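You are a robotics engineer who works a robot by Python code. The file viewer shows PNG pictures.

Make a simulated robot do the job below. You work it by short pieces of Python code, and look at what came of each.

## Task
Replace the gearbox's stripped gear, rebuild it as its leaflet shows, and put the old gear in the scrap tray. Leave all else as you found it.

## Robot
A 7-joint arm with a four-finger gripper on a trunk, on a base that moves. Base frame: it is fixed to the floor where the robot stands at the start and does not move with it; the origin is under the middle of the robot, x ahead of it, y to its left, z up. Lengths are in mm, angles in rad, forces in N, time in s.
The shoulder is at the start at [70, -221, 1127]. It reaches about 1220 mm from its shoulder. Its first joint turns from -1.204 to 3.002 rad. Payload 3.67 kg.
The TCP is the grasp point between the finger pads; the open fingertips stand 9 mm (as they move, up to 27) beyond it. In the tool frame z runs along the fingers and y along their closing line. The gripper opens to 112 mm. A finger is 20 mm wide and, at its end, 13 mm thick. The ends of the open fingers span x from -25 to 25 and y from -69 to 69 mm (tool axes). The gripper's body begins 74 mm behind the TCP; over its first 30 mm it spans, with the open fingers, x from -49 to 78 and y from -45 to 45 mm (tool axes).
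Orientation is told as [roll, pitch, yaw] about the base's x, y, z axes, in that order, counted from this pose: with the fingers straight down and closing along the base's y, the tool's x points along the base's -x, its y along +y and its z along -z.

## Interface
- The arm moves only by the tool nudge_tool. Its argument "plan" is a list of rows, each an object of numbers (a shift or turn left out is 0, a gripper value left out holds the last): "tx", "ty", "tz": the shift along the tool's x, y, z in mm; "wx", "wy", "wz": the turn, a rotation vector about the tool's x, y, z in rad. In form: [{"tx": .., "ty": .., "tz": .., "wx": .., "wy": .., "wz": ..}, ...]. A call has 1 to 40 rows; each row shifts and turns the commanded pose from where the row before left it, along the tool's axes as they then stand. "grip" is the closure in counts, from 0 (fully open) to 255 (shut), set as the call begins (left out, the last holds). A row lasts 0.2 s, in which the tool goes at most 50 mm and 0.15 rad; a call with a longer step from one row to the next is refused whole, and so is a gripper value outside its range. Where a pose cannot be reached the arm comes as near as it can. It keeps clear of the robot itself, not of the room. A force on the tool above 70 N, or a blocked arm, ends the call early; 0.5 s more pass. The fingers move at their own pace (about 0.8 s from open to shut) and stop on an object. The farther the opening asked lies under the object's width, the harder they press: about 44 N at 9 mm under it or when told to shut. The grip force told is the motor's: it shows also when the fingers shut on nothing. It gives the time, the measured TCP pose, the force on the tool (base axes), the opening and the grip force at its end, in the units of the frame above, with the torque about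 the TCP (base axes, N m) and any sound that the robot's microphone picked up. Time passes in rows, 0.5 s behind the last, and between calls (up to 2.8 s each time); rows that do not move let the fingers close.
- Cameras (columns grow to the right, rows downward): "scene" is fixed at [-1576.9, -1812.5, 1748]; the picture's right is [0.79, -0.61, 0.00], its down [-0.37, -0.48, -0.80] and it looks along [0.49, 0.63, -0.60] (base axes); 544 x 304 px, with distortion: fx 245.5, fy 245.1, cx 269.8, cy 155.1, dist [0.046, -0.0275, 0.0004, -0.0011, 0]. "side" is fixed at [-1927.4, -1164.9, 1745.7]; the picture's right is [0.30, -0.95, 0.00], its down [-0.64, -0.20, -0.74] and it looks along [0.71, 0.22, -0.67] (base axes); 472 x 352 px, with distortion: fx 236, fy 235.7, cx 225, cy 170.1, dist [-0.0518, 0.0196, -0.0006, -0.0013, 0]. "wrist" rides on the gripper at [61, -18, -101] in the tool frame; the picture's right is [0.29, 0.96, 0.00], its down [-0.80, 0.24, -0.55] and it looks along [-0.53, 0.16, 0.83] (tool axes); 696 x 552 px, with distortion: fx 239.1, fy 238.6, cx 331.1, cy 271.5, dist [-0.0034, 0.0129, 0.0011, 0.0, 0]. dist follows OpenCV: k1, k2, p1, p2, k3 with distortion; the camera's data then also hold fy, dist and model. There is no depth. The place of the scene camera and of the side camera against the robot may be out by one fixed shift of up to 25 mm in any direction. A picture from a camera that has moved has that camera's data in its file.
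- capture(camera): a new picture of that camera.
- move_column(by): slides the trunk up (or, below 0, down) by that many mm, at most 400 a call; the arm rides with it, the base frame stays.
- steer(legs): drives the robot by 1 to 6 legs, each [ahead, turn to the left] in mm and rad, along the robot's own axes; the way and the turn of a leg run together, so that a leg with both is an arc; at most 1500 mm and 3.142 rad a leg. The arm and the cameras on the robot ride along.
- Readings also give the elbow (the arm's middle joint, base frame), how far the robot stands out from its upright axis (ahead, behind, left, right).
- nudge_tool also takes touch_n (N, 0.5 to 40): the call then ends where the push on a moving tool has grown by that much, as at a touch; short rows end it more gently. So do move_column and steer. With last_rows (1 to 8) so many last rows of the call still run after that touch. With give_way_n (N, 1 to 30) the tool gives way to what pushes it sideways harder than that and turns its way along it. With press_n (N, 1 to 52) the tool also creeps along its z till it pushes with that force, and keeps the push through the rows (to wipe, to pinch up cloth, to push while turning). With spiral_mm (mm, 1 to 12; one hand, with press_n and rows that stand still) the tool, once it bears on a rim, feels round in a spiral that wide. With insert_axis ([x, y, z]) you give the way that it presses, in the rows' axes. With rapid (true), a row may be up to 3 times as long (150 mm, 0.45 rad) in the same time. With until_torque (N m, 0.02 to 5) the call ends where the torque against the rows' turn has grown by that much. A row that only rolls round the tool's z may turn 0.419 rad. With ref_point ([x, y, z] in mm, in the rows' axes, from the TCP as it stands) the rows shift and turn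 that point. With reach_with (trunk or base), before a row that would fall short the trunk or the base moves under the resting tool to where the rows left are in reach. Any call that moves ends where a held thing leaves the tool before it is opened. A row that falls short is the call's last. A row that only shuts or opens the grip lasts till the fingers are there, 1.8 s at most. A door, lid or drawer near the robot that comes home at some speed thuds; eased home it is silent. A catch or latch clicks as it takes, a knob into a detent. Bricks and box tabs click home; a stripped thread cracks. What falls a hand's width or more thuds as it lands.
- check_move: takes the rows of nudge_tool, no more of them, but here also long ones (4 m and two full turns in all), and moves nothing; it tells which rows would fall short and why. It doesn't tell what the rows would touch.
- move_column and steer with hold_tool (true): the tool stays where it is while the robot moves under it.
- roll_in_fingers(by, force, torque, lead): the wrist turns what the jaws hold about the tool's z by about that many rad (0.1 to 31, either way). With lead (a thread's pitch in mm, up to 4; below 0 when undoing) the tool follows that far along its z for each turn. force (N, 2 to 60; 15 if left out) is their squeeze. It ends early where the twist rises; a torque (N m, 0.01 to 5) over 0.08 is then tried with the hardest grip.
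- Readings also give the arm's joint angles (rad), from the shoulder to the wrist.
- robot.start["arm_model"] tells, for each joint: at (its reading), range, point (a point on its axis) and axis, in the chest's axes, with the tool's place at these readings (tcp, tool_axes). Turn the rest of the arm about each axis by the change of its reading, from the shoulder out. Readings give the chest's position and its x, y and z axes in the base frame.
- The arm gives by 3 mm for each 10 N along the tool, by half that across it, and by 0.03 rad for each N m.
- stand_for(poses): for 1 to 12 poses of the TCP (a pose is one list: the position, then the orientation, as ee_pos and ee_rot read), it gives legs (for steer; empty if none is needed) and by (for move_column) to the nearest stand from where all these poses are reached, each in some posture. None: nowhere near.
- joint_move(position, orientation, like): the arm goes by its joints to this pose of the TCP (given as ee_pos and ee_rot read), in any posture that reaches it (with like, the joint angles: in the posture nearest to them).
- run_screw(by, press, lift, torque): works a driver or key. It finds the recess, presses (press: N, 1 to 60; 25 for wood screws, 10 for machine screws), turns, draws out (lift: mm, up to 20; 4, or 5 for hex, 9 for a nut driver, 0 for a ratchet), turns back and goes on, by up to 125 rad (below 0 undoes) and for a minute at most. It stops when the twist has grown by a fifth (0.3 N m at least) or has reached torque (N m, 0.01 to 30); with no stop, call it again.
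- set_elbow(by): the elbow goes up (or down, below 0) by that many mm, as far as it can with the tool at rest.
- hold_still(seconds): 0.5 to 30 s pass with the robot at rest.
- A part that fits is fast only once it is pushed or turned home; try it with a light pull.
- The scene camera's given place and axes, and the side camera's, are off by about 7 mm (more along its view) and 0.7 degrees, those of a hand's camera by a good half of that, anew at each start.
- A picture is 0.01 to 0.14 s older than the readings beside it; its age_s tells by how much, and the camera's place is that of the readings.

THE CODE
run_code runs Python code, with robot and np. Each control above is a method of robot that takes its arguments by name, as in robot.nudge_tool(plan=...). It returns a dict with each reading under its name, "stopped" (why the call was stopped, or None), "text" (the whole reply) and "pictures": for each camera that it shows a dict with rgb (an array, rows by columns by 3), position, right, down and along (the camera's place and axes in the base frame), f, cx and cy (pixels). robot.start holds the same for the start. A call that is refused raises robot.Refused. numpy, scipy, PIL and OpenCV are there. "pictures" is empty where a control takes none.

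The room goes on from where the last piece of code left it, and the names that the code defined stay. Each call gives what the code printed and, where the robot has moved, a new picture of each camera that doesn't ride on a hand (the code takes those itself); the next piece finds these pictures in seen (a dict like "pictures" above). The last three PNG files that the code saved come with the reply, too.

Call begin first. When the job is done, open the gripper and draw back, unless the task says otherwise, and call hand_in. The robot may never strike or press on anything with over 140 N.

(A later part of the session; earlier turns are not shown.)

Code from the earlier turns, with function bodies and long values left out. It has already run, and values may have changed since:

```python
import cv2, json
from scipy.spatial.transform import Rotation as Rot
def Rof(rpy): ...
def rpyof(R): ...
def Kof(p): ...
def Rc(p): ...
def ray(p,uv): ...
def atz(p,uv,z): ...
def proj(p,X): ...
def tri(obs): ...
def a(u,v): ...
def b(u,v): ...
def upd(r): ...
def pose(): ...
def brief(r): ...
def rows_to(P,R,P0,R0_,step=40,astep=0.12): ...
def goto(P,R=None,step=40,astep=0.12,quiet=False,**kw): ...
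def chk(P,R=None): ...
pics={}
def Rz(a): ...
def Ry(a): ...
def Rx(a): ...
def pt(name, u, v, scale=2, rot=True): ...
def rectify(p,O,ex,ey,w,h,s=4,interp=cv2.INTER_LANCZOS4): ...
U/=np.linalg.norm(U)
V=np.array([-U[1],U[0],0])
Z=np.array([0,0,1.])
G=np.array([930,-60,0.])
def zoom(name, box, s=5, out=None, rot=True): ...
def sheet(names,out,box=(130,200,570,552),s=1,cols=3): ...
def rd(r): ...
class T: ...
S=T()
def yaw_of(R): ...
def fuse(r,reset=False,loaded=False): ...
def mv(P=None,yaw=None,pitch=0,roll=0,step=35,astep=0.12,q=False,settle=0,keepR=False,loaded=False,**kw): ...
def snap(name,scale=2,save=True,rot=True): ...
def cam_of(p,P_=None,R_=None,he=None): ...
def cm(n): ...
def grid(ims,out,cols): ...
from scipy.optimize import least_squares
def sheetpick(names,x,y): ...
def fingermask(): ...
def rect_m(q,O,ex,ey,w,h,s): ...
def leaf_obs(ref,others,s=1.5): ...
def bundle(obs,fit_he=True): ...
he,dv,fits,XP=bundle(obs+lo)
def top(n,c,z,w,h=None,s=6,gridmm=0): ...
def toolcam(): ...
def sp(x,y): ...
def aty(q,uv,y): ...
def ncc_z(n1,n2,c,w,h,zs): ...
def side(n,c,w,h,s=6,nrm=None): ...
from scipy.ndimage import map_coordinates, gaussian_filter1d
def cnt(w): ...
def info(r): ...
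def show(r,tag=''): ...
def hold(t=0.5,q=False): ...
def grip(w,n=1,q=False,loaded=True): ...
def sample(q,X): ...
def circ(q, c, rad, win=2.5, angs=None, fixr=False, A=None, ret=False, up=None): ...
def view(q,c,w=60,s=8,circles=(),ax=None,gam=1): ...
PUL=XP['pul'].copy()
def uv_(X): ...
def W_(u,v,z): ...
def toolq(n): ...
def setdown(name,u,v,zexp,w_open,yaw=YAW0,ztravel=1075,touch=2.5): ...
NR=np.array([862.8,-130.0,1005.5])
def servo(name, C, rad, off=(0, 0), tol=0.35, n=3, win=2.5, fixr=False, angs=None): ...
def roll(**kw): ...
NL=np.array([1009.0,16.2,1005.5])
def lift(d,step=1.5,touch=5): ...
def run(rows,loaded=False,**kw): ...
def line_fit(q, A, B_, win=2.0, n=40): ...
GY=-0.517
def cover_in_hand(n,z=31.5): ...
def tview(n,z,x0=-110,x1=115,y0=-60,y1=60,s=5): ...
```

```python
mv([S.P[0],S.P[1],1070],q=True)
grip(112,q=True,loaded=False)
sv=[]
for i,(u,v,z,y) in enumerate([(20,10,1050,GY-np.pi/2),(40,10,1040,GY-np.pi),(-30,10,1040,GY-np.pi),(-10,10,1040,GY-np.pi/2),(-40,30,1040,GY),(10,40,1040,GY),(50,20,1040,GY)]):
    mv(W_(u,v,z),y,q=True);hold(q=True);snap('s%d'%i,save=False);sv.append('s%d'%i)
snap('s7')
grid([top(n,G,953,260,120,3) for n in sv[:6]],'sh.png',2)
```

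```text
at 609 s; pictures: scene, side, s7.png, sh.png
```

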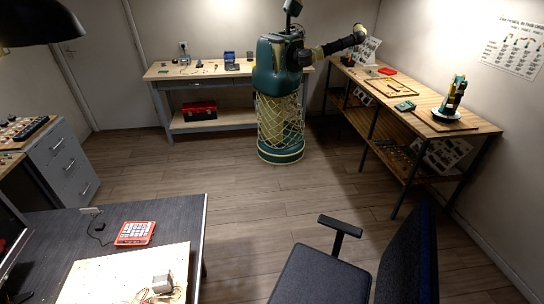

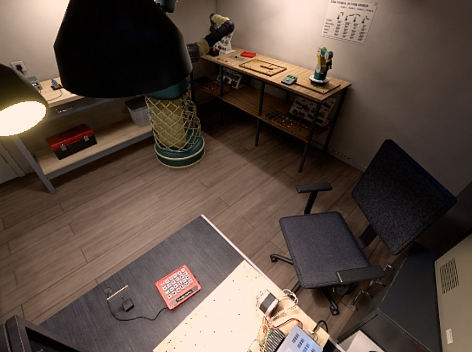

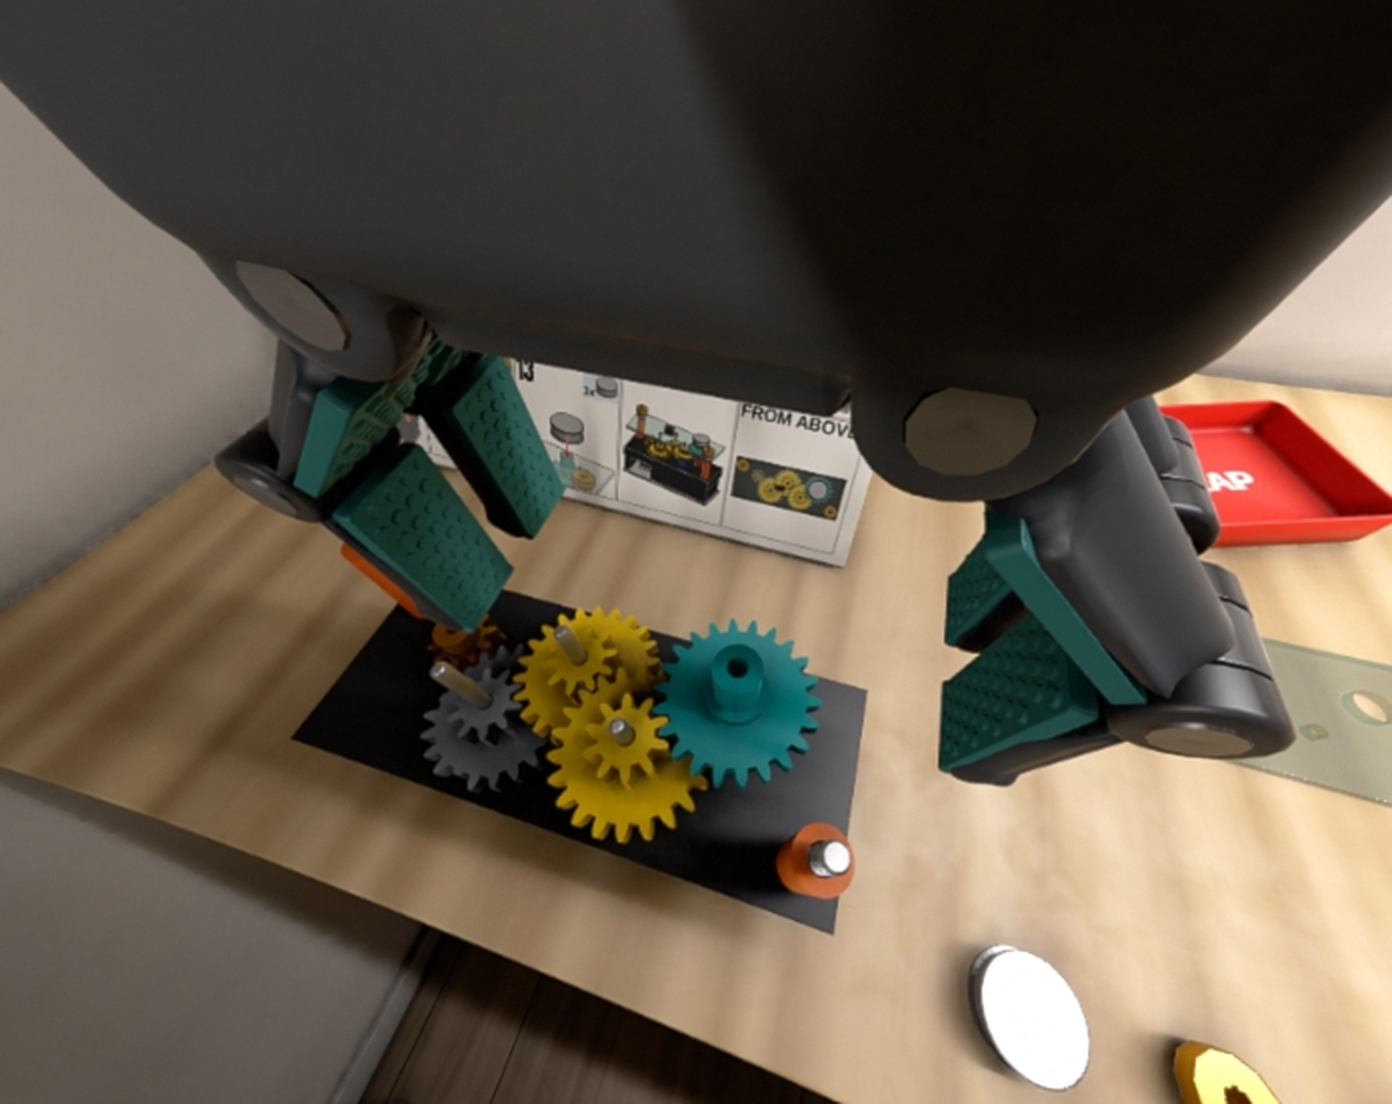

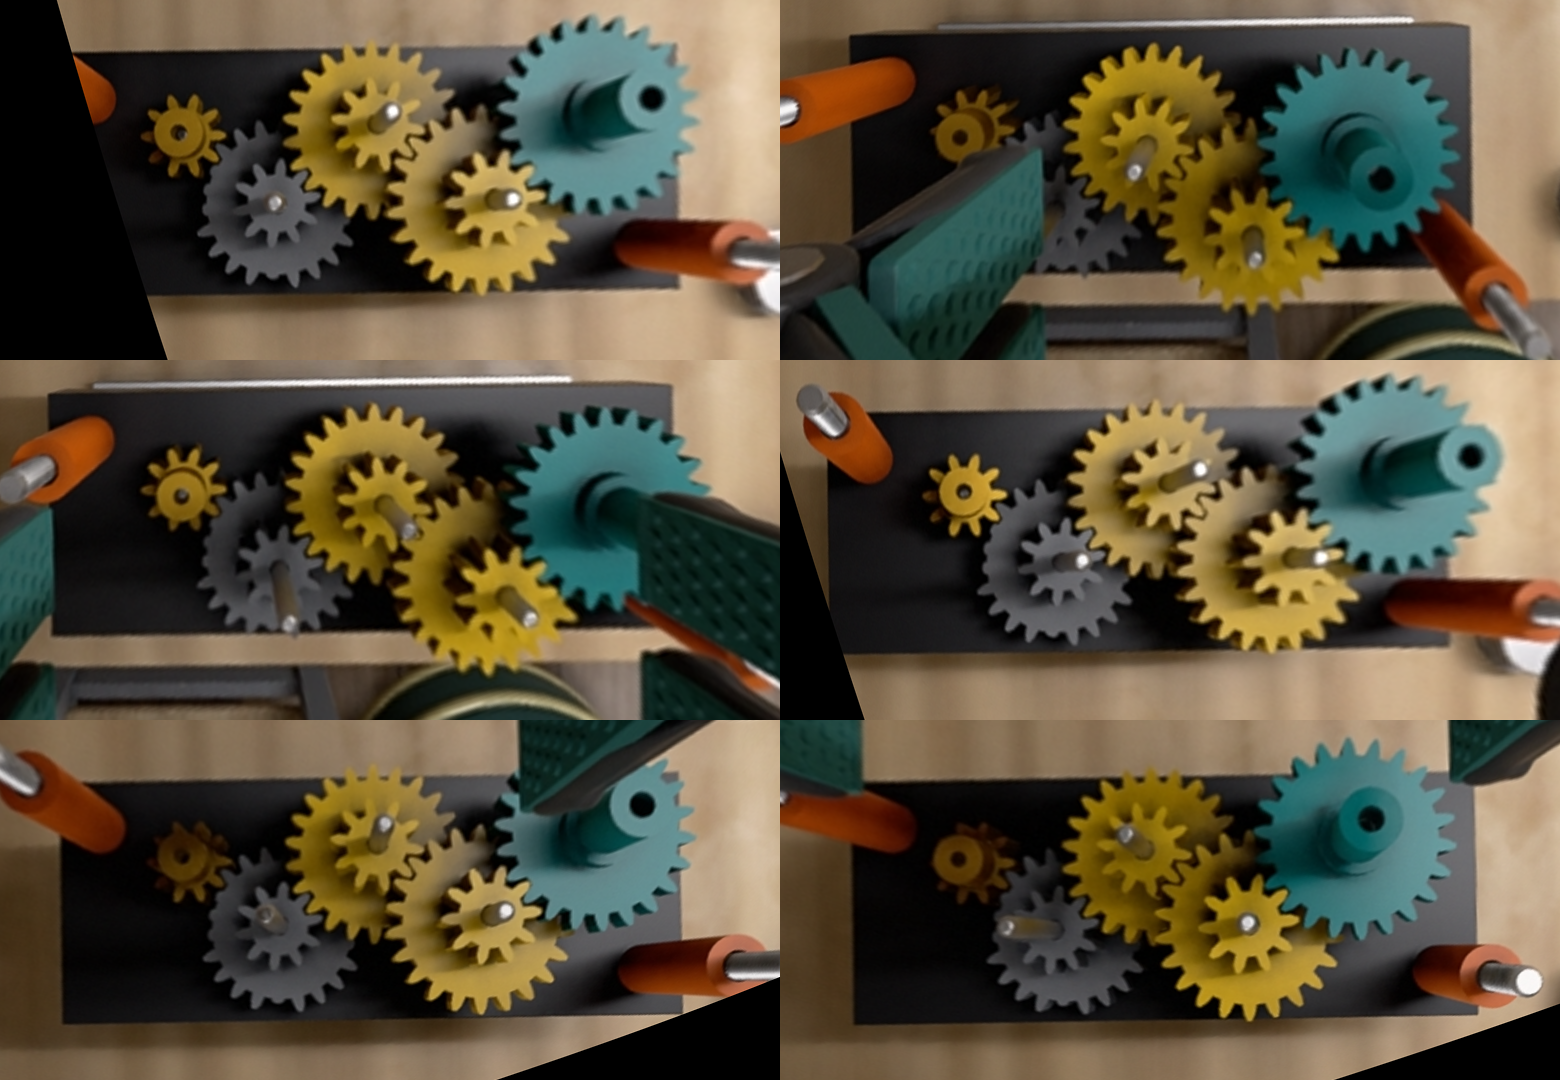

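```python
from scipy.optimize import minimize
def outline(N,m=2.5,bl=0.5,ra=None):
    rp=m*N/2;rb=rp*np.cos(np.radians(20));ra=ra or rp+m;rf=rp-1.25*m
    inv=lambda a:np.tan(a)-a
    rs=np.linspace(rf+0.8,ra-0.5,5)
    half=lambda r:(np.pi*m/2-bl)/(2*rp)+inv(np.radians(20))-inv(np.arccos(np.minimum(1,rb/r)))
    pts=[];nr=[]
    for k in range(N):
        a0=2*np.pi*k/N
        for sg in(-1,1):
            P_=lambda r:r*np.array([np.cos(a0+sg*half(r)),np.sin(a0+sg*half(r))])
            for r in rs:
                t=P_(r+0.05)-P_(r-0.05);t/=np.linalg.norm(t)
                pts.append(P_(r));nr.append(sg*np.array([-t[1],t[0]]))
        d=np.array([np.cos(a0),np.sin(a0)]);pts.append(ra*d);nr.append(d)
        d=np.array([np.cos(a0+np.pi/N),np.sin(a0+np.pi/N)]);pts.append(rf*d);nr.append(d)
    return np.array(pts),np.array(nr)
OUT={N:outline(N) for N in(10,22,24)}
def fproj(q,X):
    c=(X-q['position'])@Rc(q)
    x=c[...,0]/c[...,2];y=c[...,1]/c[...,2];r2=x*x+y*y
    k1,k2,p1,p2,k3=q['dist'];f=1+k1*r2+k2*r2*r2
    return np.stack([q['f']*(x*f+2*p1*x*y+p2*(r2+2*x*x))+q['cx'],q['fy']*(y*f+p1*(r2+2*y*y)+2*p2*x*y)+q['cy']],-1)
def prep(q):
    im=np.sqrt(q['rgb'].astype('f4')/255)*255
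    return cv2.resize(im,None,fx=3,fy=3,interpolation=cv2.INTER_CUBIC)
def samp(im3,uv):
    m=((uv+.5)*3-.5).astype('f4').reshape(-1,1,2)
    return cv2.remap(im3,m[...,0],m[...,1],cv2.INTER_LINEAR).reshape(*uv.shape[:-1],3)
def gpts(N,c,ph):
    p_,n_=OUT[N];R2=np.array([[np.cos(ph),-np.sin(ph)],[np.sin(ph),np.cos(ph)]])
    return np.c_[p_@R2.T+c[:2],np.full(len(p_),c[2])],np.c_[n_@R2.T,np.zeros(len(p_))]
def gscore(q,im3,N,c,ph):
    X,Nn=gpts(N,c,ph)
    d=samp(im3,fproj(q,X-Nn*0.5))-samp(im3,fproj(q,X+Nn*0.5))
    return np.tanh(d.sum(-1)/90).mean()
def gearfit(q,N,c,rng=1.5,im3=None,ph0=None):
    im3=prep(q) if im3 is None else im3;c=np.array(c,float);best=[]
    for dx in np.arange(-rng,rng+.01,0.75):
        for dy in np.arange(-rng,rng+.01,0.75):
            for ph in (np.linspace(0,2*np.pi/N,10,endpoint=False) if ph0 is None else [ph0]):
                best.append((gscore(q,im3,N,c+[dx,dy,0],ph),dx,dy,ph))
    _,dx,dy,ph=max(best);rp=1.25*N
    x0=np.array([dx,dy,ph*rp])
    s=minimize(lambda x:-gscore(q,im3,N,c+[x[0],x[1],0],x[2]/rp),x0,method='Nelder-Mead',options=dict(initial_simplex=np.r_[[x0],x0+np.eye(3)*0.4],xatol=0.02,fatol=1e-4))
    return c+[s.x[0],s.x[1],0],(s.x[2]/rp)%(2*np.pi/N),-s.fun
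def gview(q,N,c,ph,w=None,s=8,ax=None):
    w=w or 70;a_,b_=ax or (U,V)
    im=view(q,c,w,s,ax=ax,gam=0.7);X,_=gpts(N,c,ph)
    for x in X: cv2.circle(im,(int(round((w/2+(x-c)@a_)*s)),int(round((w/2-(x-c)@b_)*s))),1,(255,0,0),-1)
    return im
def atzc(P_,z): return np.array([P_[0],P_[1],z])
MOT=W_(-69.5,15,945)
specs={'tealW':(24,atzc(PUL,974)),'tealW22':(22,atzc(PUL,974)),'g3P':(10,atzc(XP['p3'],975)),'g3W':(22,atzc(XP['p3'],964)),'g2P':(10,atzc(XP['p2'],965)),'g2W':(22,atzc(XP['p2'],954)),'g1P':(10,atzc(XP['p1'],954)),'g1W':(22,atzc(XP['p1'],943)),'mot':(10,MOT)}
IM={n:prep(pics[n]) for n in sv}
GF={}
for k,(N,c) in specs.items():
    A_=[];b_=[];phs=[];sc_=[]
    for n in sv:
        cc,ph,s_=gearfit(cm(n),N,c,im3=IM[n],rng=2.25);sc_.append(round(s_,2))
        if s_<0.15:continue
        GF[k,n]=(cc,ph);d=cc-cm(n)['position'];d/=d[2]
        A_+=[[1,0,-d[0]],[0,1,-d[1]]];b_+=[cc[0]-d[0]*cc[2],cc[1]-d[1]*cc[2]];phs.append(round(np.degrees(ph),1))
    if len(A_)>2:
        x=np.linalg.lstsq(np.array(A_),np.array(b_),rcond=None)[0];print(k,x.round(1),'res',np.std(np.array(A_)@x-b_).round(2),phs,sc_)
    else: print(k,sc_)
grid([gview(cm('s5'),specs[k][0],*GF[k,'s5'],s=7) for k in specs if (k,'s5') in GF],'sh.png',3)
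```

```text
tealW [ 915.7 -118.6  978.4] res 1.61 [np.float64(5.7), np.float64(13.0), np.float64(11.6), np.float64(6.0), np.float64(1.1), np.float64(3.6), np.float64(0.6)] [np.float64(0.23), np.float64(0.32), np.float64(0.21), np.float64(0.24), np.float64(0.3), np.float64(0.29), np.float64(0.24)]
tealW22 [ 915.7 -117.6  978.2] res 0.6 [np.float64(5.7), np.float64(6.0), np.float64(5.4), np.float64(5.5), np.float64(7.0), np.float64(6.0), np.float64(7.0)] [np.float64(0.43), np.float64(0.78), np.float64(0.55), np.float64(0.37), np.float64(0.46), np.float64(0.45), np.float64(0.31)]
g3P [910.1 -78.8 978.7] res 0.61 [np.float64(28.6), np.float64(28.3), np.float64(28.7), np.float64(28.5), np.float64(28.8), np.float64(28.5), np.float64(28.5)] [np.float64(0.87), np.float64(0.72), np.float64(0.69), np.float64(0.85), np.float64(0.93), np.float64(0.94), np.float64(0.83)]
g3W [909.9 -78.7 967. ] res 0.63 [np.float64(2.1), np.float64(2.1), np.float64(1.9), np.float64(1.8), np.float64(2.5), np.float64(2.3), np.float64(2.1)] [np.float64(0.67), np.float64(0.36), np.float64(0.49), np.float64(0.67), np.float64(0.67), np.float64(0.71), np.float64(0.59)]
g2P [946.5 -62.9 967.7] res 0.64 [np.float64(16.0), np.float64(16.3), np.float64(16.0), np.float64(15.6), np.float64(16.0), np.float64(16.1), np.float64(16.2)] [np.float64(0.82), np.float64(0.85), np.float64(0.88), np.float64(0.8), np.float64(0.79), np.float64(0.87), np.float64(0.51)]
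g2W [946.5 -62.9 955.8] res 0.68 [np.float64(2.9), np.float64(2.7), np.float64(2.8), np.float64(2.7), np.float64(2.5), np.float64(3.0), np.float64(2.9)] [np.float64(0.65), np.float64(0.72), np.float64(0.71), np.float64(0.65), np.float64(0.59), np.float64(0.57), np.float64(0.52)]
g1P [941.7 -23.4 956.6] res 0.76 [np.float64(34.3), np.float64(32.8), np.float64(34.7), np.float64(34.4), np.float64(34.4), np.float64(34.2), np.float64(34.2)] [np.float64(0.88), np.float64(0.45), np.float64(0.65), np.float64(0.85), np.float64(0.85), np.float64(0.75), np.float64(0.65)]
g1W [941.5 -23.5 944.7] res 0.77 [np.float64(14.8), np.float64(14.8), np.float64(14.8), np.float64(14.5), np.float64(15.0), np.float64(15.1), np.float64(14.4)] [np.float64(0.56), np.float64(0.25), np.float64(0.46), np.float64(0.55), np.float64(0.54), np.float64(0.58), np.float64(0.48)]
mot [978.2  -7.7 946.3] res 0.79 [np.float64(24.2), np.float64(23.6), np.float64(24.4), np.float64(24.1), np.float64(24.2), np.float64(23.6), np.float64(23.7)] [np.float64(0.92), np.float64(0.57), np.float64(0.88), np.float64(0.96), np.float64(0.61), np.float64(0.64), np.float64(0.38)]
at 609 s; pictures: sh.png
```

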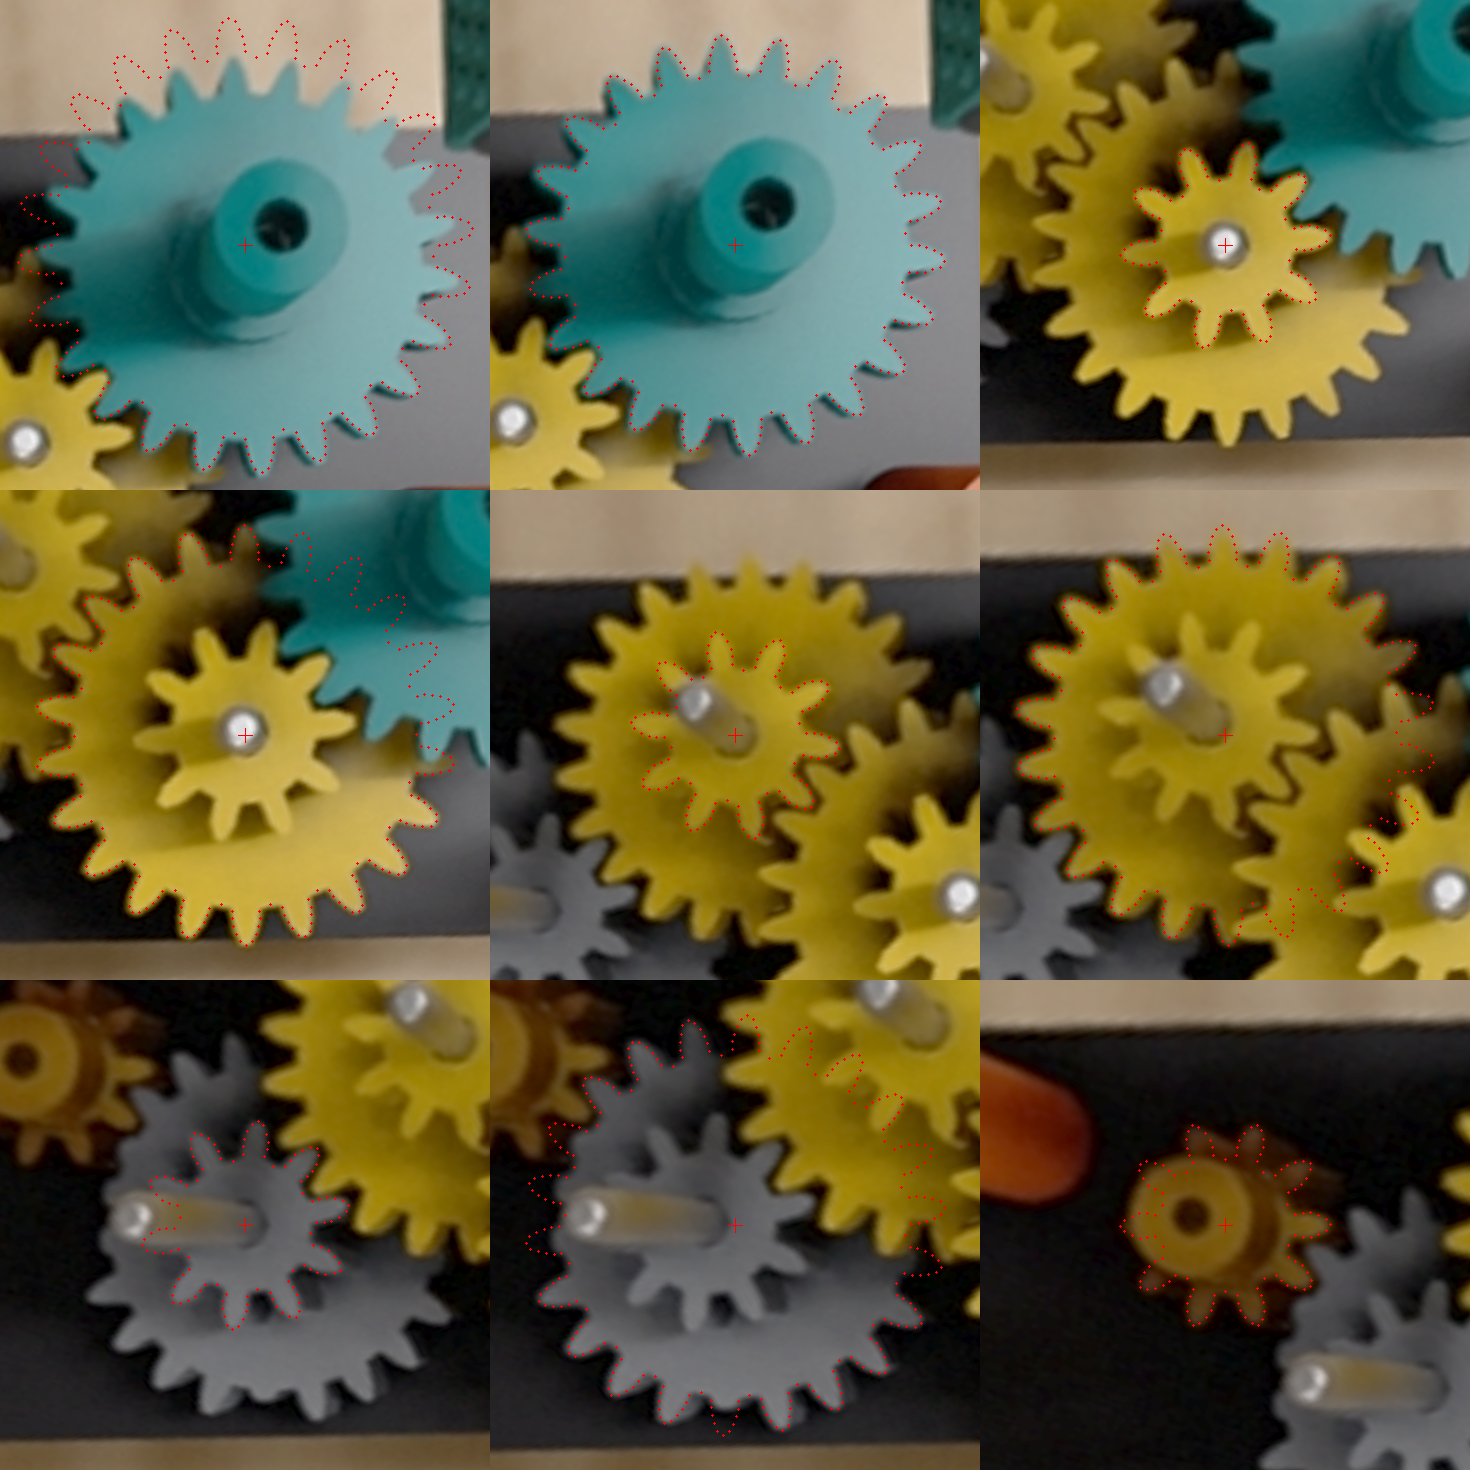

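```python
del specs['tealW'];specs['tealW']=specs.pop('tealW22')
ZG=dict(tealW=978.2,g3P=978.7,g3W=967,g2P=967.7,g2W=955.8,g1P=956.6,g1W=944.7,mot=946.3)
XY=dict(tealW=(915.7,-118.2),g3P=(910,-78.8),g3W=(910,-78.8),g2P=(946.5,-62.9),g2W=(946.5,-62.9),g1P=(941.6,-23.4),g1W=(941.6,-23.4),mot=(978.2,-7.7))
ob2=[]
for k,(N,c) in specs.items():
    for n in sv:
        cc,ph,s_=gearfit(cm(n),N,[*XY[k],ZG[k]],im3=IM[n],rng=1.5)
        if s_>0.4: ob2.append((k,n,proj(cm(n),cc)[0],0.15))
    
_,dv2,fits2,XG=bundle(ob2,fit_he=False)
for n in fits2: pics[n]['fit']=fits2[n];print(n,dv2[n].round(1))
for k in XG: print(k,XG[k].round(2),uv_(XG[k]))
grid([top(n,G,931,260,120,3,10) for n in ['s0','s3','s4','s6']],'sh.png',2)
```

```text
HE [0. 0. 0. 0. 0. 0.] +- [ 5.  5.  5. 10. 10. 10.] rms 0.6554099926834019
s0 [-0.8 -0.1 -0.6 -0.2  2.3  1.2]
s1 [-0.   0.   0.4  0.1 -0.2  0.4]
s2 [-0.3  0.3 -0.3 -0.2  1.1  0.6]
s3 [-0.6  1.   0.7  2.2  1.2  1.7]
s4 [ 0.2  0.1  1.   0.4 -0.7 -2.4]
s5 [ 1.  -0.4 -0.6 -1.1 -2.2 -1.3]
s6 [ 0.5 -0.9 -0.7 -2.3 -0.7 -1.3]
g1P [941.59 -23.42 956.43] [-37.4  -8.7 956.4]
g1W [941.5  -23.59 944.48] [-37.2  -8.7 944.5]
g2P [946.5  -62.96 967.52] [ -5.9  15.7 967.5]
g2W [946.42 -63.04 955.63] [ -5.8  15.7 955.6]
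g3P [910.1  -78.83 978.73] [ 26.4  -7.5 978.7]
g3W [909.89 -78.83 967.03] [ 26.5  -7.7 967. ]
mot [978.23  -7.63 945.91] [-69.6  14.8 945.9]
tealW [ 915.64 -117.85  978.42] [ 57.1  17.2 978.4]
at 609 s; pictures: sh.png
```

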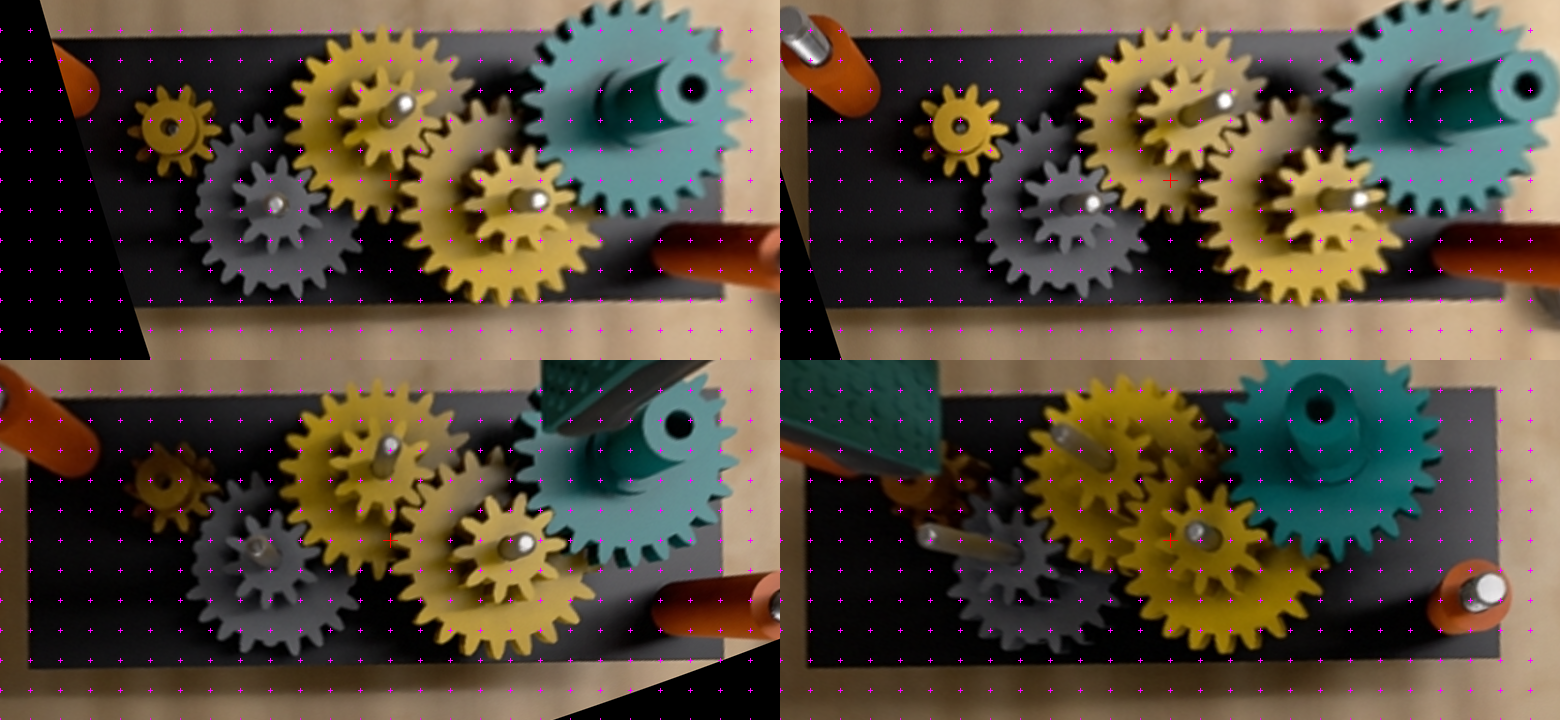

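```python
MB=np.array([-5.3,3.7,114,44,0.016,934.,*NR[:2],*NL[:2],9.0,9.0])  # u0,v0,a,b,theta,z, sleeves xy, radii
def model_pts(M,C):
    # returns 3D edge points, outward directions, kinds
    u0,v0,a_,b_,th,z=M[:6];Uu=Rz(th)@U;Vv=Rz(th)@V;c=W_(u0,v0,z)
    X=[];Nn=[];K=[]
    for i,(d,e,h,l) in enumerate([(Vv,Uu,b_,a_),(-Vv,Uu,b_,a_),(Uu,Vv,a_,b_),(-Uu,Vv,a_,b_)]):
        s=np.linspace(-0.96,0.96,50 if i<2 else 22)
        X.append(c+d*h+s[:,None]*l*e);Nn.append(np.tile(d,(len(s),1)));K+=[i if (C-c)@d<h-2 else -1]*len(s)
    for j in range(2):
        cc=np.array([M[6+2*j],M[7+2*j],0]);r_=M[10+j];d=np.array([C[0],C[1],0])-cc;L=np.linalg.norm(d);d/=L
        al=np.arccos(min(0.99,r_/L));zs=np.linspace(939,977,14)
        for sg in(-1,1):
            n_=Rz(sg*al)@d;X.append(cc+n_*r_+zs[:,None]*Z);Nn.append(np.tile(n_,(len(zs),1)));K+=[4+j if L>25 else -1]*len(zs)
    return np.concatenate(X),np.concatenate(Nn),np.array(K)
def edges(q,M,win=3.0,im3=None):
    im3=prep(q) if im3 is None else im3
    X,Nn,K=model_pts(M,q['position'])
    Tn=np.where((K>=4)[:,None],Z,np.cross(Nn,Z))
    uv=fproj(q,X);tt=fproj(q,X+Tn*0.5)-uv;tt/=np.linalg.norm(tt,axis=1,keepdims=True)
    nn=np.c_[tt[:,1],-tt[:,0]];nn*=np.sign(((fproj(q,X+Nn*0.5)-uv)*nn).sum(1))[:,None]
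    t=np.arange(-win-2.5,win+2.51,0.1)
    I=samp(im3,uv[:,None]+nn[:,None]*t[None,:,None])**2/255
    f=np.where((K>=4)[:,None],-(I[...,0]-1.3*I[...,1]),I[...,0])
    g=gaussian_filter1d(f,4,axis=1,order=1);g[:,:25]=-1;g[:,-25:]=-1
    k=g.argmax(1);ii=np.arange(len(k));ins=I[ii,k-22];out=I[ii,np.minimum(k+22,len(t)-1)]
    wood=(out[:,0]>out[:,1]*1.08)&(out[:,0]<out[:,1]*1.6)&(out[:,1]>out[:,2]*1.1)&(out[:,0]>55)&(out[:,2]>0.3*out[:,0])
    grey=(ins.max(1)-ins.min(1)<22)&(ins[:,0]<0.75*out[:,0])
    orange=(ins[:,0]>1.7*ins[:,1])&(ins[:,0]>45)&(out[:,0]<1.55*out[:,1]+5)
    ok=(K>=0)&(k>25)&(k<len(t)-26)&np.where(K>=4,orange,wood&grey)&(uv[:,0]>8)&(uv[:,0]<688)&(uv[:,1]>8)&(uv[:,1]<544)&(((X-q['position'])@q['along'])>20)
    return np.where(ok)[0],(uv+nn*t[k][:,None])[ok],nn[ok],K[ok]
def pert(p,d,base=None):
    P_,R_=base or p.get('est') or p['tcp'];return P_+d[:3],Rot.from_rotvec(d[3:6]/1000).as_matrix()@R_
def eres(q,M,E):
    idx,m,nn,K=E;X=model_pts(M,q['position'])[0][idx]
    e=((fproj(q,X)-m)*nn).sum(1)/0.35
    return e/np.sqrt(np.sqrt(1+e*e/2))
ds=np.array([dv2[n] for n in sv]);gk=list(XG);X0=np.array([XG[k] for k in gk])
for it in range(3):
    Es=[edges(cam_of(pics[n],*pert(pics[n],ds[i])),MB,im3=IM[n],win=[5,3,2][it]) for i,n in enumerate(sv)]
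    def f(x):
        M=x[:12];d=x[12:12+6*len(sv)].reshape(-1,6);X=x[12+6*len(sv):].reshape(-1,3);out=[(d[:,:3]/0.6).ravel(),(d[:,3:]/2.5).ravel()]
        for i,n in enumerate(sv):
            q=cam_of(pics[n],*pert(pics[n],d[i]));out.append(eres(q,M,Es[i]))
            for k,nn_,uv,sg in ob2:
                if nn_==n: out.append((fproj(q,X[gk.index(k)])-uv)/0.15)
        return np.concatenate(out)
    s=least_squares(f,np.r_[MB,ds.ravel(),X0.ravel()],x_scale=np.r_[[1,1,1,1,.01],np.ones(7+ds.size+X0.size)],max_nfev=15)
    MB=s.x[:12];ds=s.x[12:12+6*len(sv)].reshape(-1,6);X0=s.x[12+6*len(sv):].reshape(-1,3)
    print(MB,np.sqrt(np.mean(s.fun**2)),[np.bincount(E[3],minlength=6).tolist() for E in Es])
XG=dict(zip(gk,X0))
for i,n in enumerate(sv): pics[n]['fit']=pert(pics[n],ds[i]);print(n,ds[i].round(1))
for k in XG: print(k,XG[k].round(2))
def locate(n,verbose=True):
    p=pics[n];d=np.zeros(6);im3=prep(p)
    for win in(4,2):
        E=edges(cam_of(p,*pert(p,d)),MB,win,im3)
        s=least_squares(lambda x:np.r_[eres(cam_of(p,*pert(p,x)),MB,E),x[:3]/1.0,x[3:]/2.5],d);d=s.x
    p['fit']=pert(p,d)
    cov=np.linalg.inv(s.jac.T@s.jac)
    if verbose: print('locate',n,'d',d.round(2),'sd',np.sqrt(np.diag(cov))[:3].round(2),'rms',np.sqrt(np.mean(s.fun**2)).round(2),np.bincount(E[3],minlength=6))
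    return p['fit']
for n in sv+['s7']: locate(n)
```

```text
[  -5.677    3.754  114.384   44.657    0.015  933.546  862.929 -129.288 1008.787   14.947    8.795    9.112] 0.8121523785030558 [[30, 36, 6, 0, 21, 5], [0, 21, 17, 12, 28, 26], [0, 33, 5, 5, 14, 25], [30, 42, 3, 12, 23, 28], [26, 47, 8, 17, 23, 27], [26, 47, 16, 16, 27, 20], [17, 41, 16, 16, 28, 14]]
[  -5.65     3.774  114.342   44.637    0.015  933.63   862.931 -129.331 1009.08    15.125    8.79     9.337] 0.7599304147767258 [[31, 36, 6, 0, 21, 7], [0, 21, 17, 13, 28, 25], [0, 34, 4, 5, 13, 24], [30, 42, 3, 10, 23, 28], [26, 45, 9, 17, 23, 24], [26, 47, 15, 16, 27, 18], [17, 41, 17, 16, 28, 14]]
[  -5.64     3.772  114.32    44.631    0.015  933.658  862.949 -129.301 1009.076   15.094    8.789    9.347] 0.7430294452093504 [[30, 36, 6, 0, 21, 7], [0, 21, 17, 13, 28, 26], [0, 34, 4, 5, 12, 25], [30, 42, 3, 10, 23, 28], [26, 45, 9, 17, 23, 26], [26, 47, 15, 16, 27, 18], [17, 41, 17, 16, 28, 14]]
s0 [-0.9 -0.2 -0.8  0.4  0.4  1.4]
s1 [ 0.   0.1  0.5  1.9  0.9 -0.8]
s2 [-0.2  0.1 -0.4  2.4  3.2 -0.1]
s3 [-0.4  0.9  0.5  2.5  2.2  2. ]
s4 [ 0.   0.2  1.  -0.6 -4.5 -1.5]
s5 [ 0.9 -0.1 -0.4 -2.7 -5.3 -1. ]
s6 [ 0.5 -0.9 -0.4 -1.  -1.6 -1.2]
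g1P [941.69 -23.4  956.86]
g1W [941.59 -23.58 945.  ]
g2P [946.58 -62.88 967.83]
g2W [946.49 -62.94 955.97]
g3P [910.21 -78.74 978.93]
g3W [910.03 -78.73 967.24]
mot [978.24  -7.68 946.44]
tealW [ 915.72 -117.67  978.56]
locate s0 d [-0.77 -0.25 -0.69  1.29  0.92  1.41] sd [0.26 0.21 0.16] rms 0.36 [30 36  6  0 22  7]
locate s1 d [ 0.07  0.15  0.61  1.17  0.89 -0.9 ] sd [0.27 0.21 0.16] rms 1.0 [ 0 21 17 13 27 26]
locate s2 d [-0.12  0.65 -0.72  0.07  3.81  0.94] sd [0.17 0.26 0.17] rms 0.83 [ 0 34  4  5 12 23]
locate s3 d [-0.44  0.8   0.57  2.86  2.27  2.18] sd [0.2  0.12 0.14] rms 0.66 [30 42  3 10 23 28]
locate s4 d [ 0.09  0.17  0.94 -0.51 -3.94 -1.51] sd [0.17 0.19 0.11] rms 0.76 [26 45  9 17 23 26]
locate s5 d [ 0.87 -0.17 -0.33 -2.63 -5.56 -1.08] sd [0.18 0.2  0.12] rms 0.57 [26 47 15 16 27 18]
locate s6 d [ 0.34 -0.82 -0.49 -1.61 -3.42 -0.93] sd [0.14 0.17 0.18] rms 0.69 [17 41 17 16 28 14]
locate s7 d [ 0.41 -0.89 -0.5  -1.12 -2.95 -0.48] sd [0.14 0.16 0.18] rms 0.65 [16 50 17 16 26 14]
at 609 s; pictures: none, as the robot has not moved
```

```python
PIN={1:np.array([941.65,-23.45]),2:np.array([946.55,-62.9]),3:np.array([910.15,-78.75]),4:np.array([915.6,-117.9])}
def P3(xy,z): return np.array([xy[0],xy[1],z],float)
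def align(name,target,tool_pt,tol=0.3,n=4,quiet=False):
    # move level so that a point of the tool stands over target (xy), by the locator
    for i in range(n):
        hold(q=True);snap(name,save=False);P_,R_=locate(name,verbose=not quiet)
        X=P_+R_@np.array(tool_pt,float);e=np.array([target[0]-X[0],target[1]-X[1],0])
        print('  align err',e[:2].round(2),'z',X[2].round(1),'tilt',(R_[:2,2]*1000).round(1))
        if np.linalg.norm(e)<tol or i==n-1 or np.linalg.norm(e)>4.5:break
        mv(S.P+e*0.85,keepR=True,q=True)
    return e
grip(26,q=True,loaded=False)
mv(P3(PIN[4],1040),GY,q=True)
align('t4a',PIN[4],[0,0.3,25],n=2,tol=0.6)
mv([S.P[0],S.P[1],1010],step=4,touch_n=4)
align('t4b',PIN[4],[0,0.3,20])
snap('t4b');locate('t4b')
print(gearfit(cm('t4b'),22,P3(PIN[4],978.4)))
```

```text
locate t4a d [ 0.99 -0.35 -0.15 -1.59 -2.81 -1.03] sd [0.25 0.25 0.32] rms 0.78 [10 50 14 16  0 26]
  align err [-1.28  0.31] z 1014.6 tilt [ 2.8 -1.6]
locate t4a d [ 1.03 -0.11  0.42 -1.4  -3.17 -1.22] sd [0.25 0.26 0.32] rms 0.81 [ 9 47 14 16  0 27]
  align err [-0.36 -0.1 ] z 1015.0 tilt [ 3.2 -1.4]
 t 614.5 pos [915.3, -118.5, 1008.2] est [ 914.8 -118.  1009.8] rot [0.0, -0.005, -0.518] F [0.8, 0.3, 0.4] M [0.01, -0.02, 0.0] op 26.4 0.2  
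locate t4b d [ 0.59 -0.52  0.43 -1.31 -3.14 -1.08] sd [0.19 0.2  0.31] rms 0.83 [13 49 12 16  0 26]
  align err [0.03 0.36] z 990.2 tilt [ 3.7 -1.6]
locate t4b d [ 0.27 -0.63  0.98 -0.17 -2.37  0.05] sd [0.33 0.24 0.32] rms 1.0 [12  0 13 16  0 26]
  align err [0.3  0.31] z 990.8 tilt [ 3.5 -0.5]
locate t4b d [ 0.04 -0.86  0.97 -0.26 -2.17  0.26] sd [0.33 0.24 0.32] rms 1.02 [12  0 13 16  0 25]
  align err [0.28 0.28] z 990.8 tilt [ 3.3 -0.6]
locate t4b d [ 0.05 -0.12  0.59 -0.55 -2.21  2.33] sd [0.32 0.24 0.32] rms 1.09 [12  0 15 16  0 26]
  align err [-0.09 -0.79] z 990.4 tilt [ 3.4 -0.9]
locate t4b d [ 0.12 -0.16  0.56 -0.12 -1.74  2.44] sd [0.32 0.24 0.31] rms 1.09 [12  0 17 16  0 26]
(array([ 913.641, -118.844,  978.4  ]), np.float64(0.02716902592982419), np.float64(0.11899089813232422))
at 618 s; pictures: scene, side, t4b.png
```

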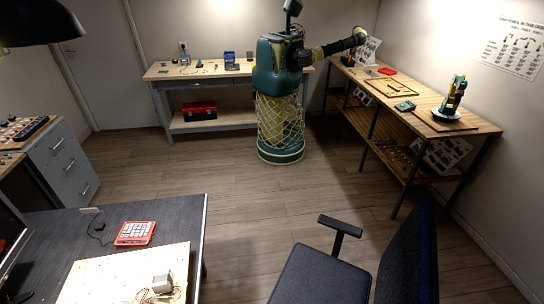

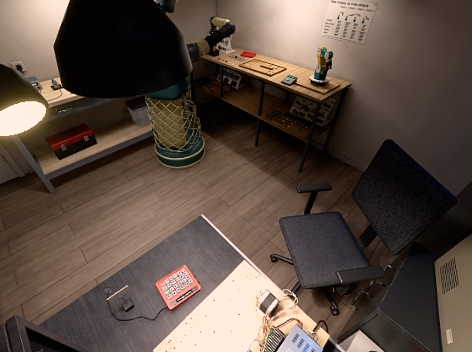

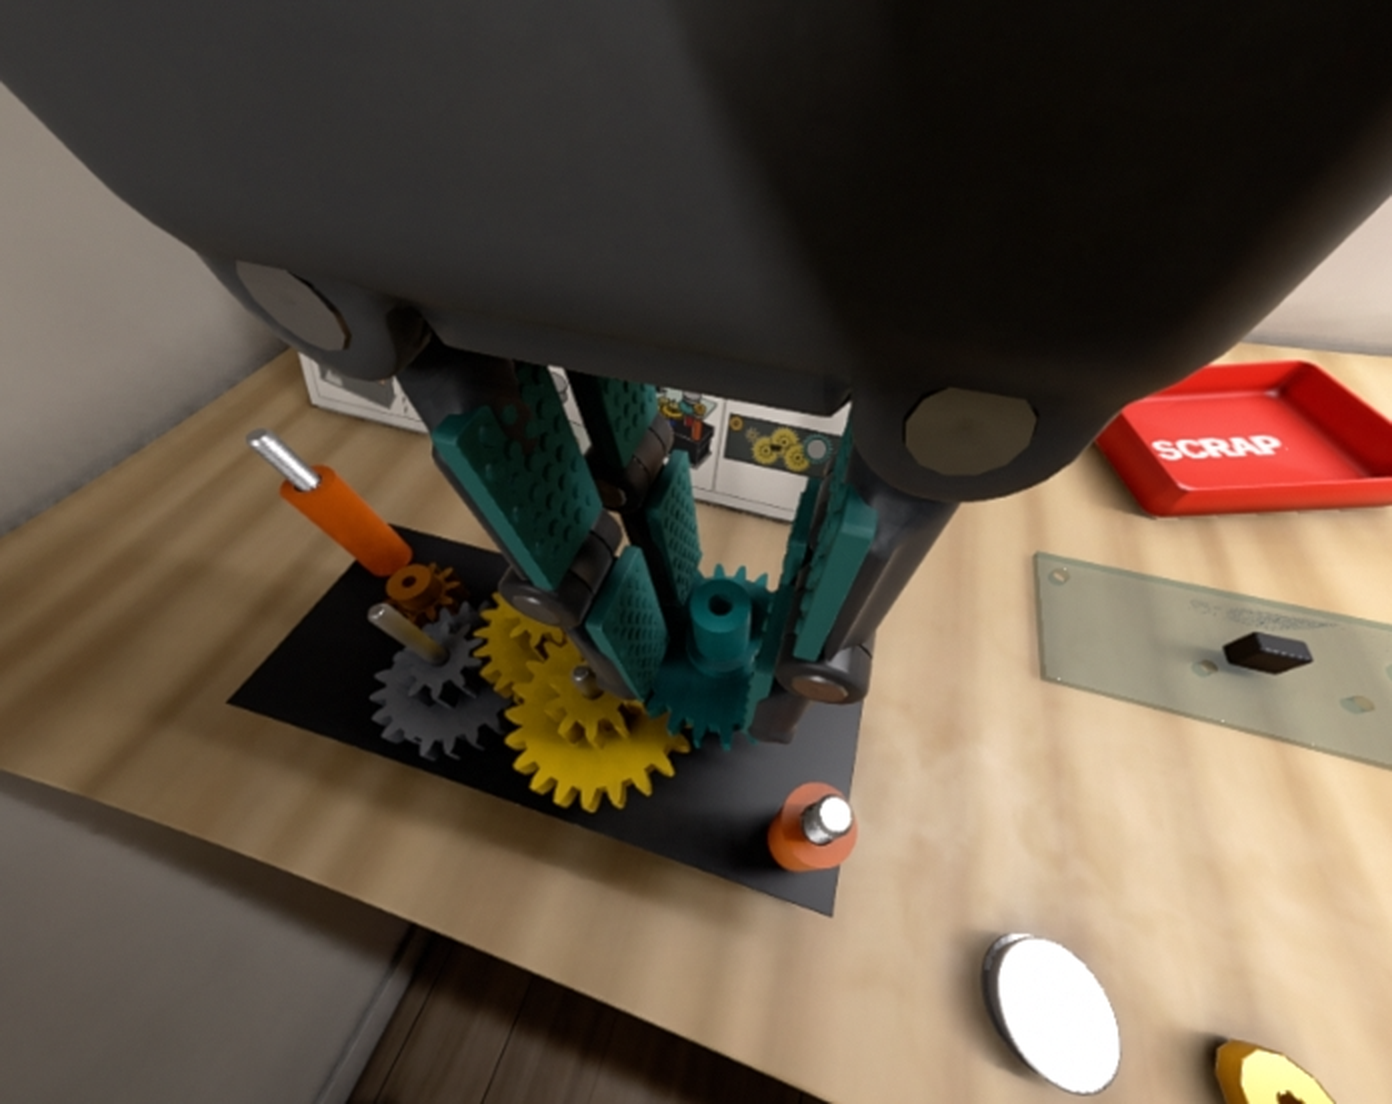

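```python
SLAB=18.
def model_pts(M,C):
    u0,v0,a_,b_,th,z=M[:6];Uu=Rz(th)@U;Vv=Rz(th)@V;c=W_(u0,v0,z)
    X=[];Nn=[];K=[]
    for i,(d,e,h,l) in enumerate([(Vv,Uu,b_,a_),(-Vv,Uu,b_,a_),(Uu,Vv,a_,b_),(-Uu,Vv,a_,b_)]):
        s=np.linspace(-0.96,0.96,50 if i<2 else 22);o=(C-c)@d-h
        X.append(c+d*h+s[:,None]*l*e-Z*(SLAB if o>0 else 0));Nn.append(np.tile(d,(len(s),1)));K+=[i if o<12 else -1]*len(s)
    for j in range(2):
        cc=np.array([M[6+2*j],M[7+2*j],0]);r_=M[10+j];d=np.array([C[0],C[1],0])-cc;L=np.linalg.norm(d);d/=L
        al=np.arccos(min(0.99,r_/L));zs=np.linspace(939,977,14)
        for sg in(-1,1):
            n_=Rz(sg*al)@d;X.append(cc+n_*r_+zs[:,None]*Z);Nn.append(np.tile(n_,(len(zs),1)));K+=[4+j if L>25 else -1]*len(zs)
    return np.concatenate(X),np.concatenate(Nn),np.array(K)
locate('t4b')
print(circ(toolq('t4b'),[0,0,10],7.5,win=1.5),circ(toolq('t4b'),[0,0,10],3,win=1.2))
grip(17,2);grip(4,3);hold()
snap('t4c',save=False)
print(circ(toolq('t4c'),[0,0,10],3,win=1.2))
lift(6,step=1,touch=3);hold()
lift(10,step=1,touch=3)
lift(10,step=1.5,touch=3)
snap('t4d');locate('t4d')
```

```text
locate t4b d [-0.45  0.09  0.6  -0.77 -2.55 -0.76] sd [0.19 0.2  0.31] rms 0.91 [12 49 17 16  0 26]
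(array([-2.027,  0.409, 10.   ]), np.float64(8.11230252363264), 55) (array([-1.98 ,  0.466, 10.   ]), np.float64(3.147004535751541), 59)
grip t 618.5 pos [916.8, -116.9, 1009.1] est [ 915.4 -117.2 1009.8] rot [0.002, -0.003, -0.518] F [0.8, -0.2, -0.6] M [-0.03, 0.01, -0.01] op 17.7 0.1  ['mean force: [0.15, 0.06, -0.02]']
grip t 619.5 pos [915.5, -117.0, 1008.9] est [ 915.4 -117.2 1009.8] rot [0.002, -0.003, -0.518] F [0.2, -0.6, 0.3] M [0.02, -0.02, 0.01] op 10.6 26.1  ['mean force: [0.04, -0.4, 0.19]']
hold t 620.0 pos [915.5, -117.0, 1008.9] est [ 915.4 -117.2 1009.8] rot [0.002, -0.003, -0.518] F [0.4, -1.0, 0.5] M [-0.02, -0.03, -0.01] op 10.6 25.8  ['mean force: [0.09, -0.56, 0.57]']
(array([-0.409,  0.516, 10.   ]), np.float64(2.471024060958816), 41)
 t 621.6 pos [916.4, -117.4, 1014.2] est [ 915.5 -117.2 1015.6] rot [0.002, -0.003, -0.518] F [-0.6, -0.7, 0.6] M [-0.02, -0.02, -0.03] op 10.6 25.6  
hold t 622.1 pos [916.5, -117.4, 1014.2] est [ 915.5 -117.2 1015.6] rot [0.002, -0.003, -0.518] F [-0.8, 0.3, 0.2] M [0.0, 0.01, -0.01] op 10.6 26.5  ['mean force: [0.35, -0.14, -0.12]']
 t 624.4 pos [915.0, -117.1, 1024.7] est [ 915.5 -117.2 1025.5] rot [0.002, -0.003, -0.518] F [0.5, 0.5, -0.4] M [0.01, -0.01, -0.01] op 10.6 25.9  
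 t 626.3 pos [915.1, -117.6, 1035.2] est [ 915.4 -117.3 1035.5] rot [0.002, -0.003, -0.518] F [0.0, 1.5, -0.1] M [-0.03, -0.03, -0.02] op 10.6 26.1  
locate t4d d [ 0.52 -0.22  0.21  0.53 -2.9  -1.02] sd [0.22 0.2  0.24] rms 0.73 [18 47 17 16  0 26]
at 626 s; pictures: scene, side, t4d.png
```

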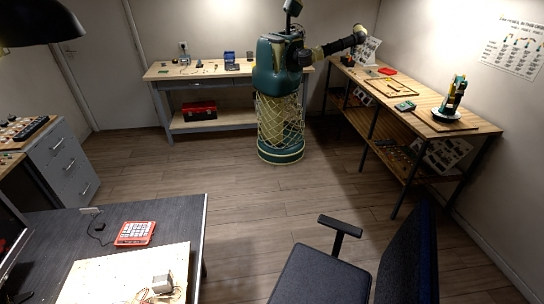

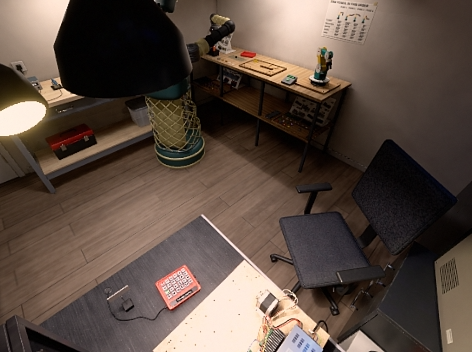

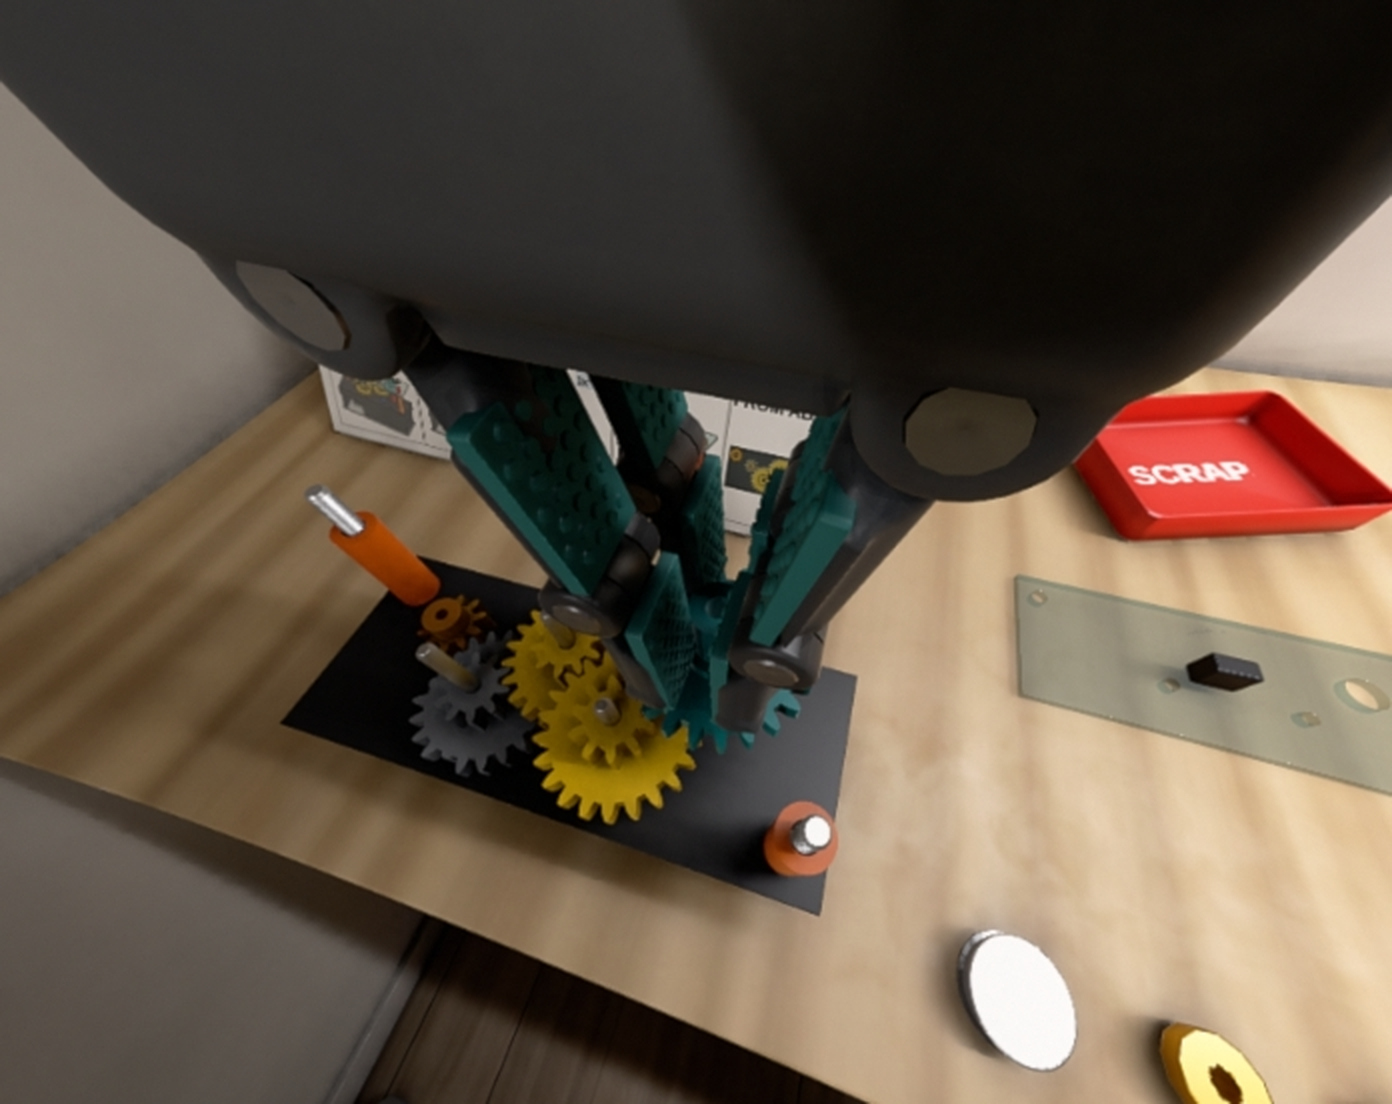

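```python
lift(45,step=5,touch=3)
mv(S.P+V*45,q=True);hold(q=True)
snap('t4e');locate('t4e')
```

```text
t 628.5 pos [916.8, -116.7, 1081.4] est [ 915.6 -117.2 1080.6] rot [0.002, -0.003, -0.518] F [0.4, -0.1, -0.9] M [0.0, -0.02, -0.01] op 10.6 25.7  
locate t4e d [-0.72  0.46  0.51  1.85 -4.76 -2.24] sd [0.29 0.2  0.2 ] rms 0.9 [45 43 18 17 27 26]
at 630 s; pictures: scene, side, t4e.png
```

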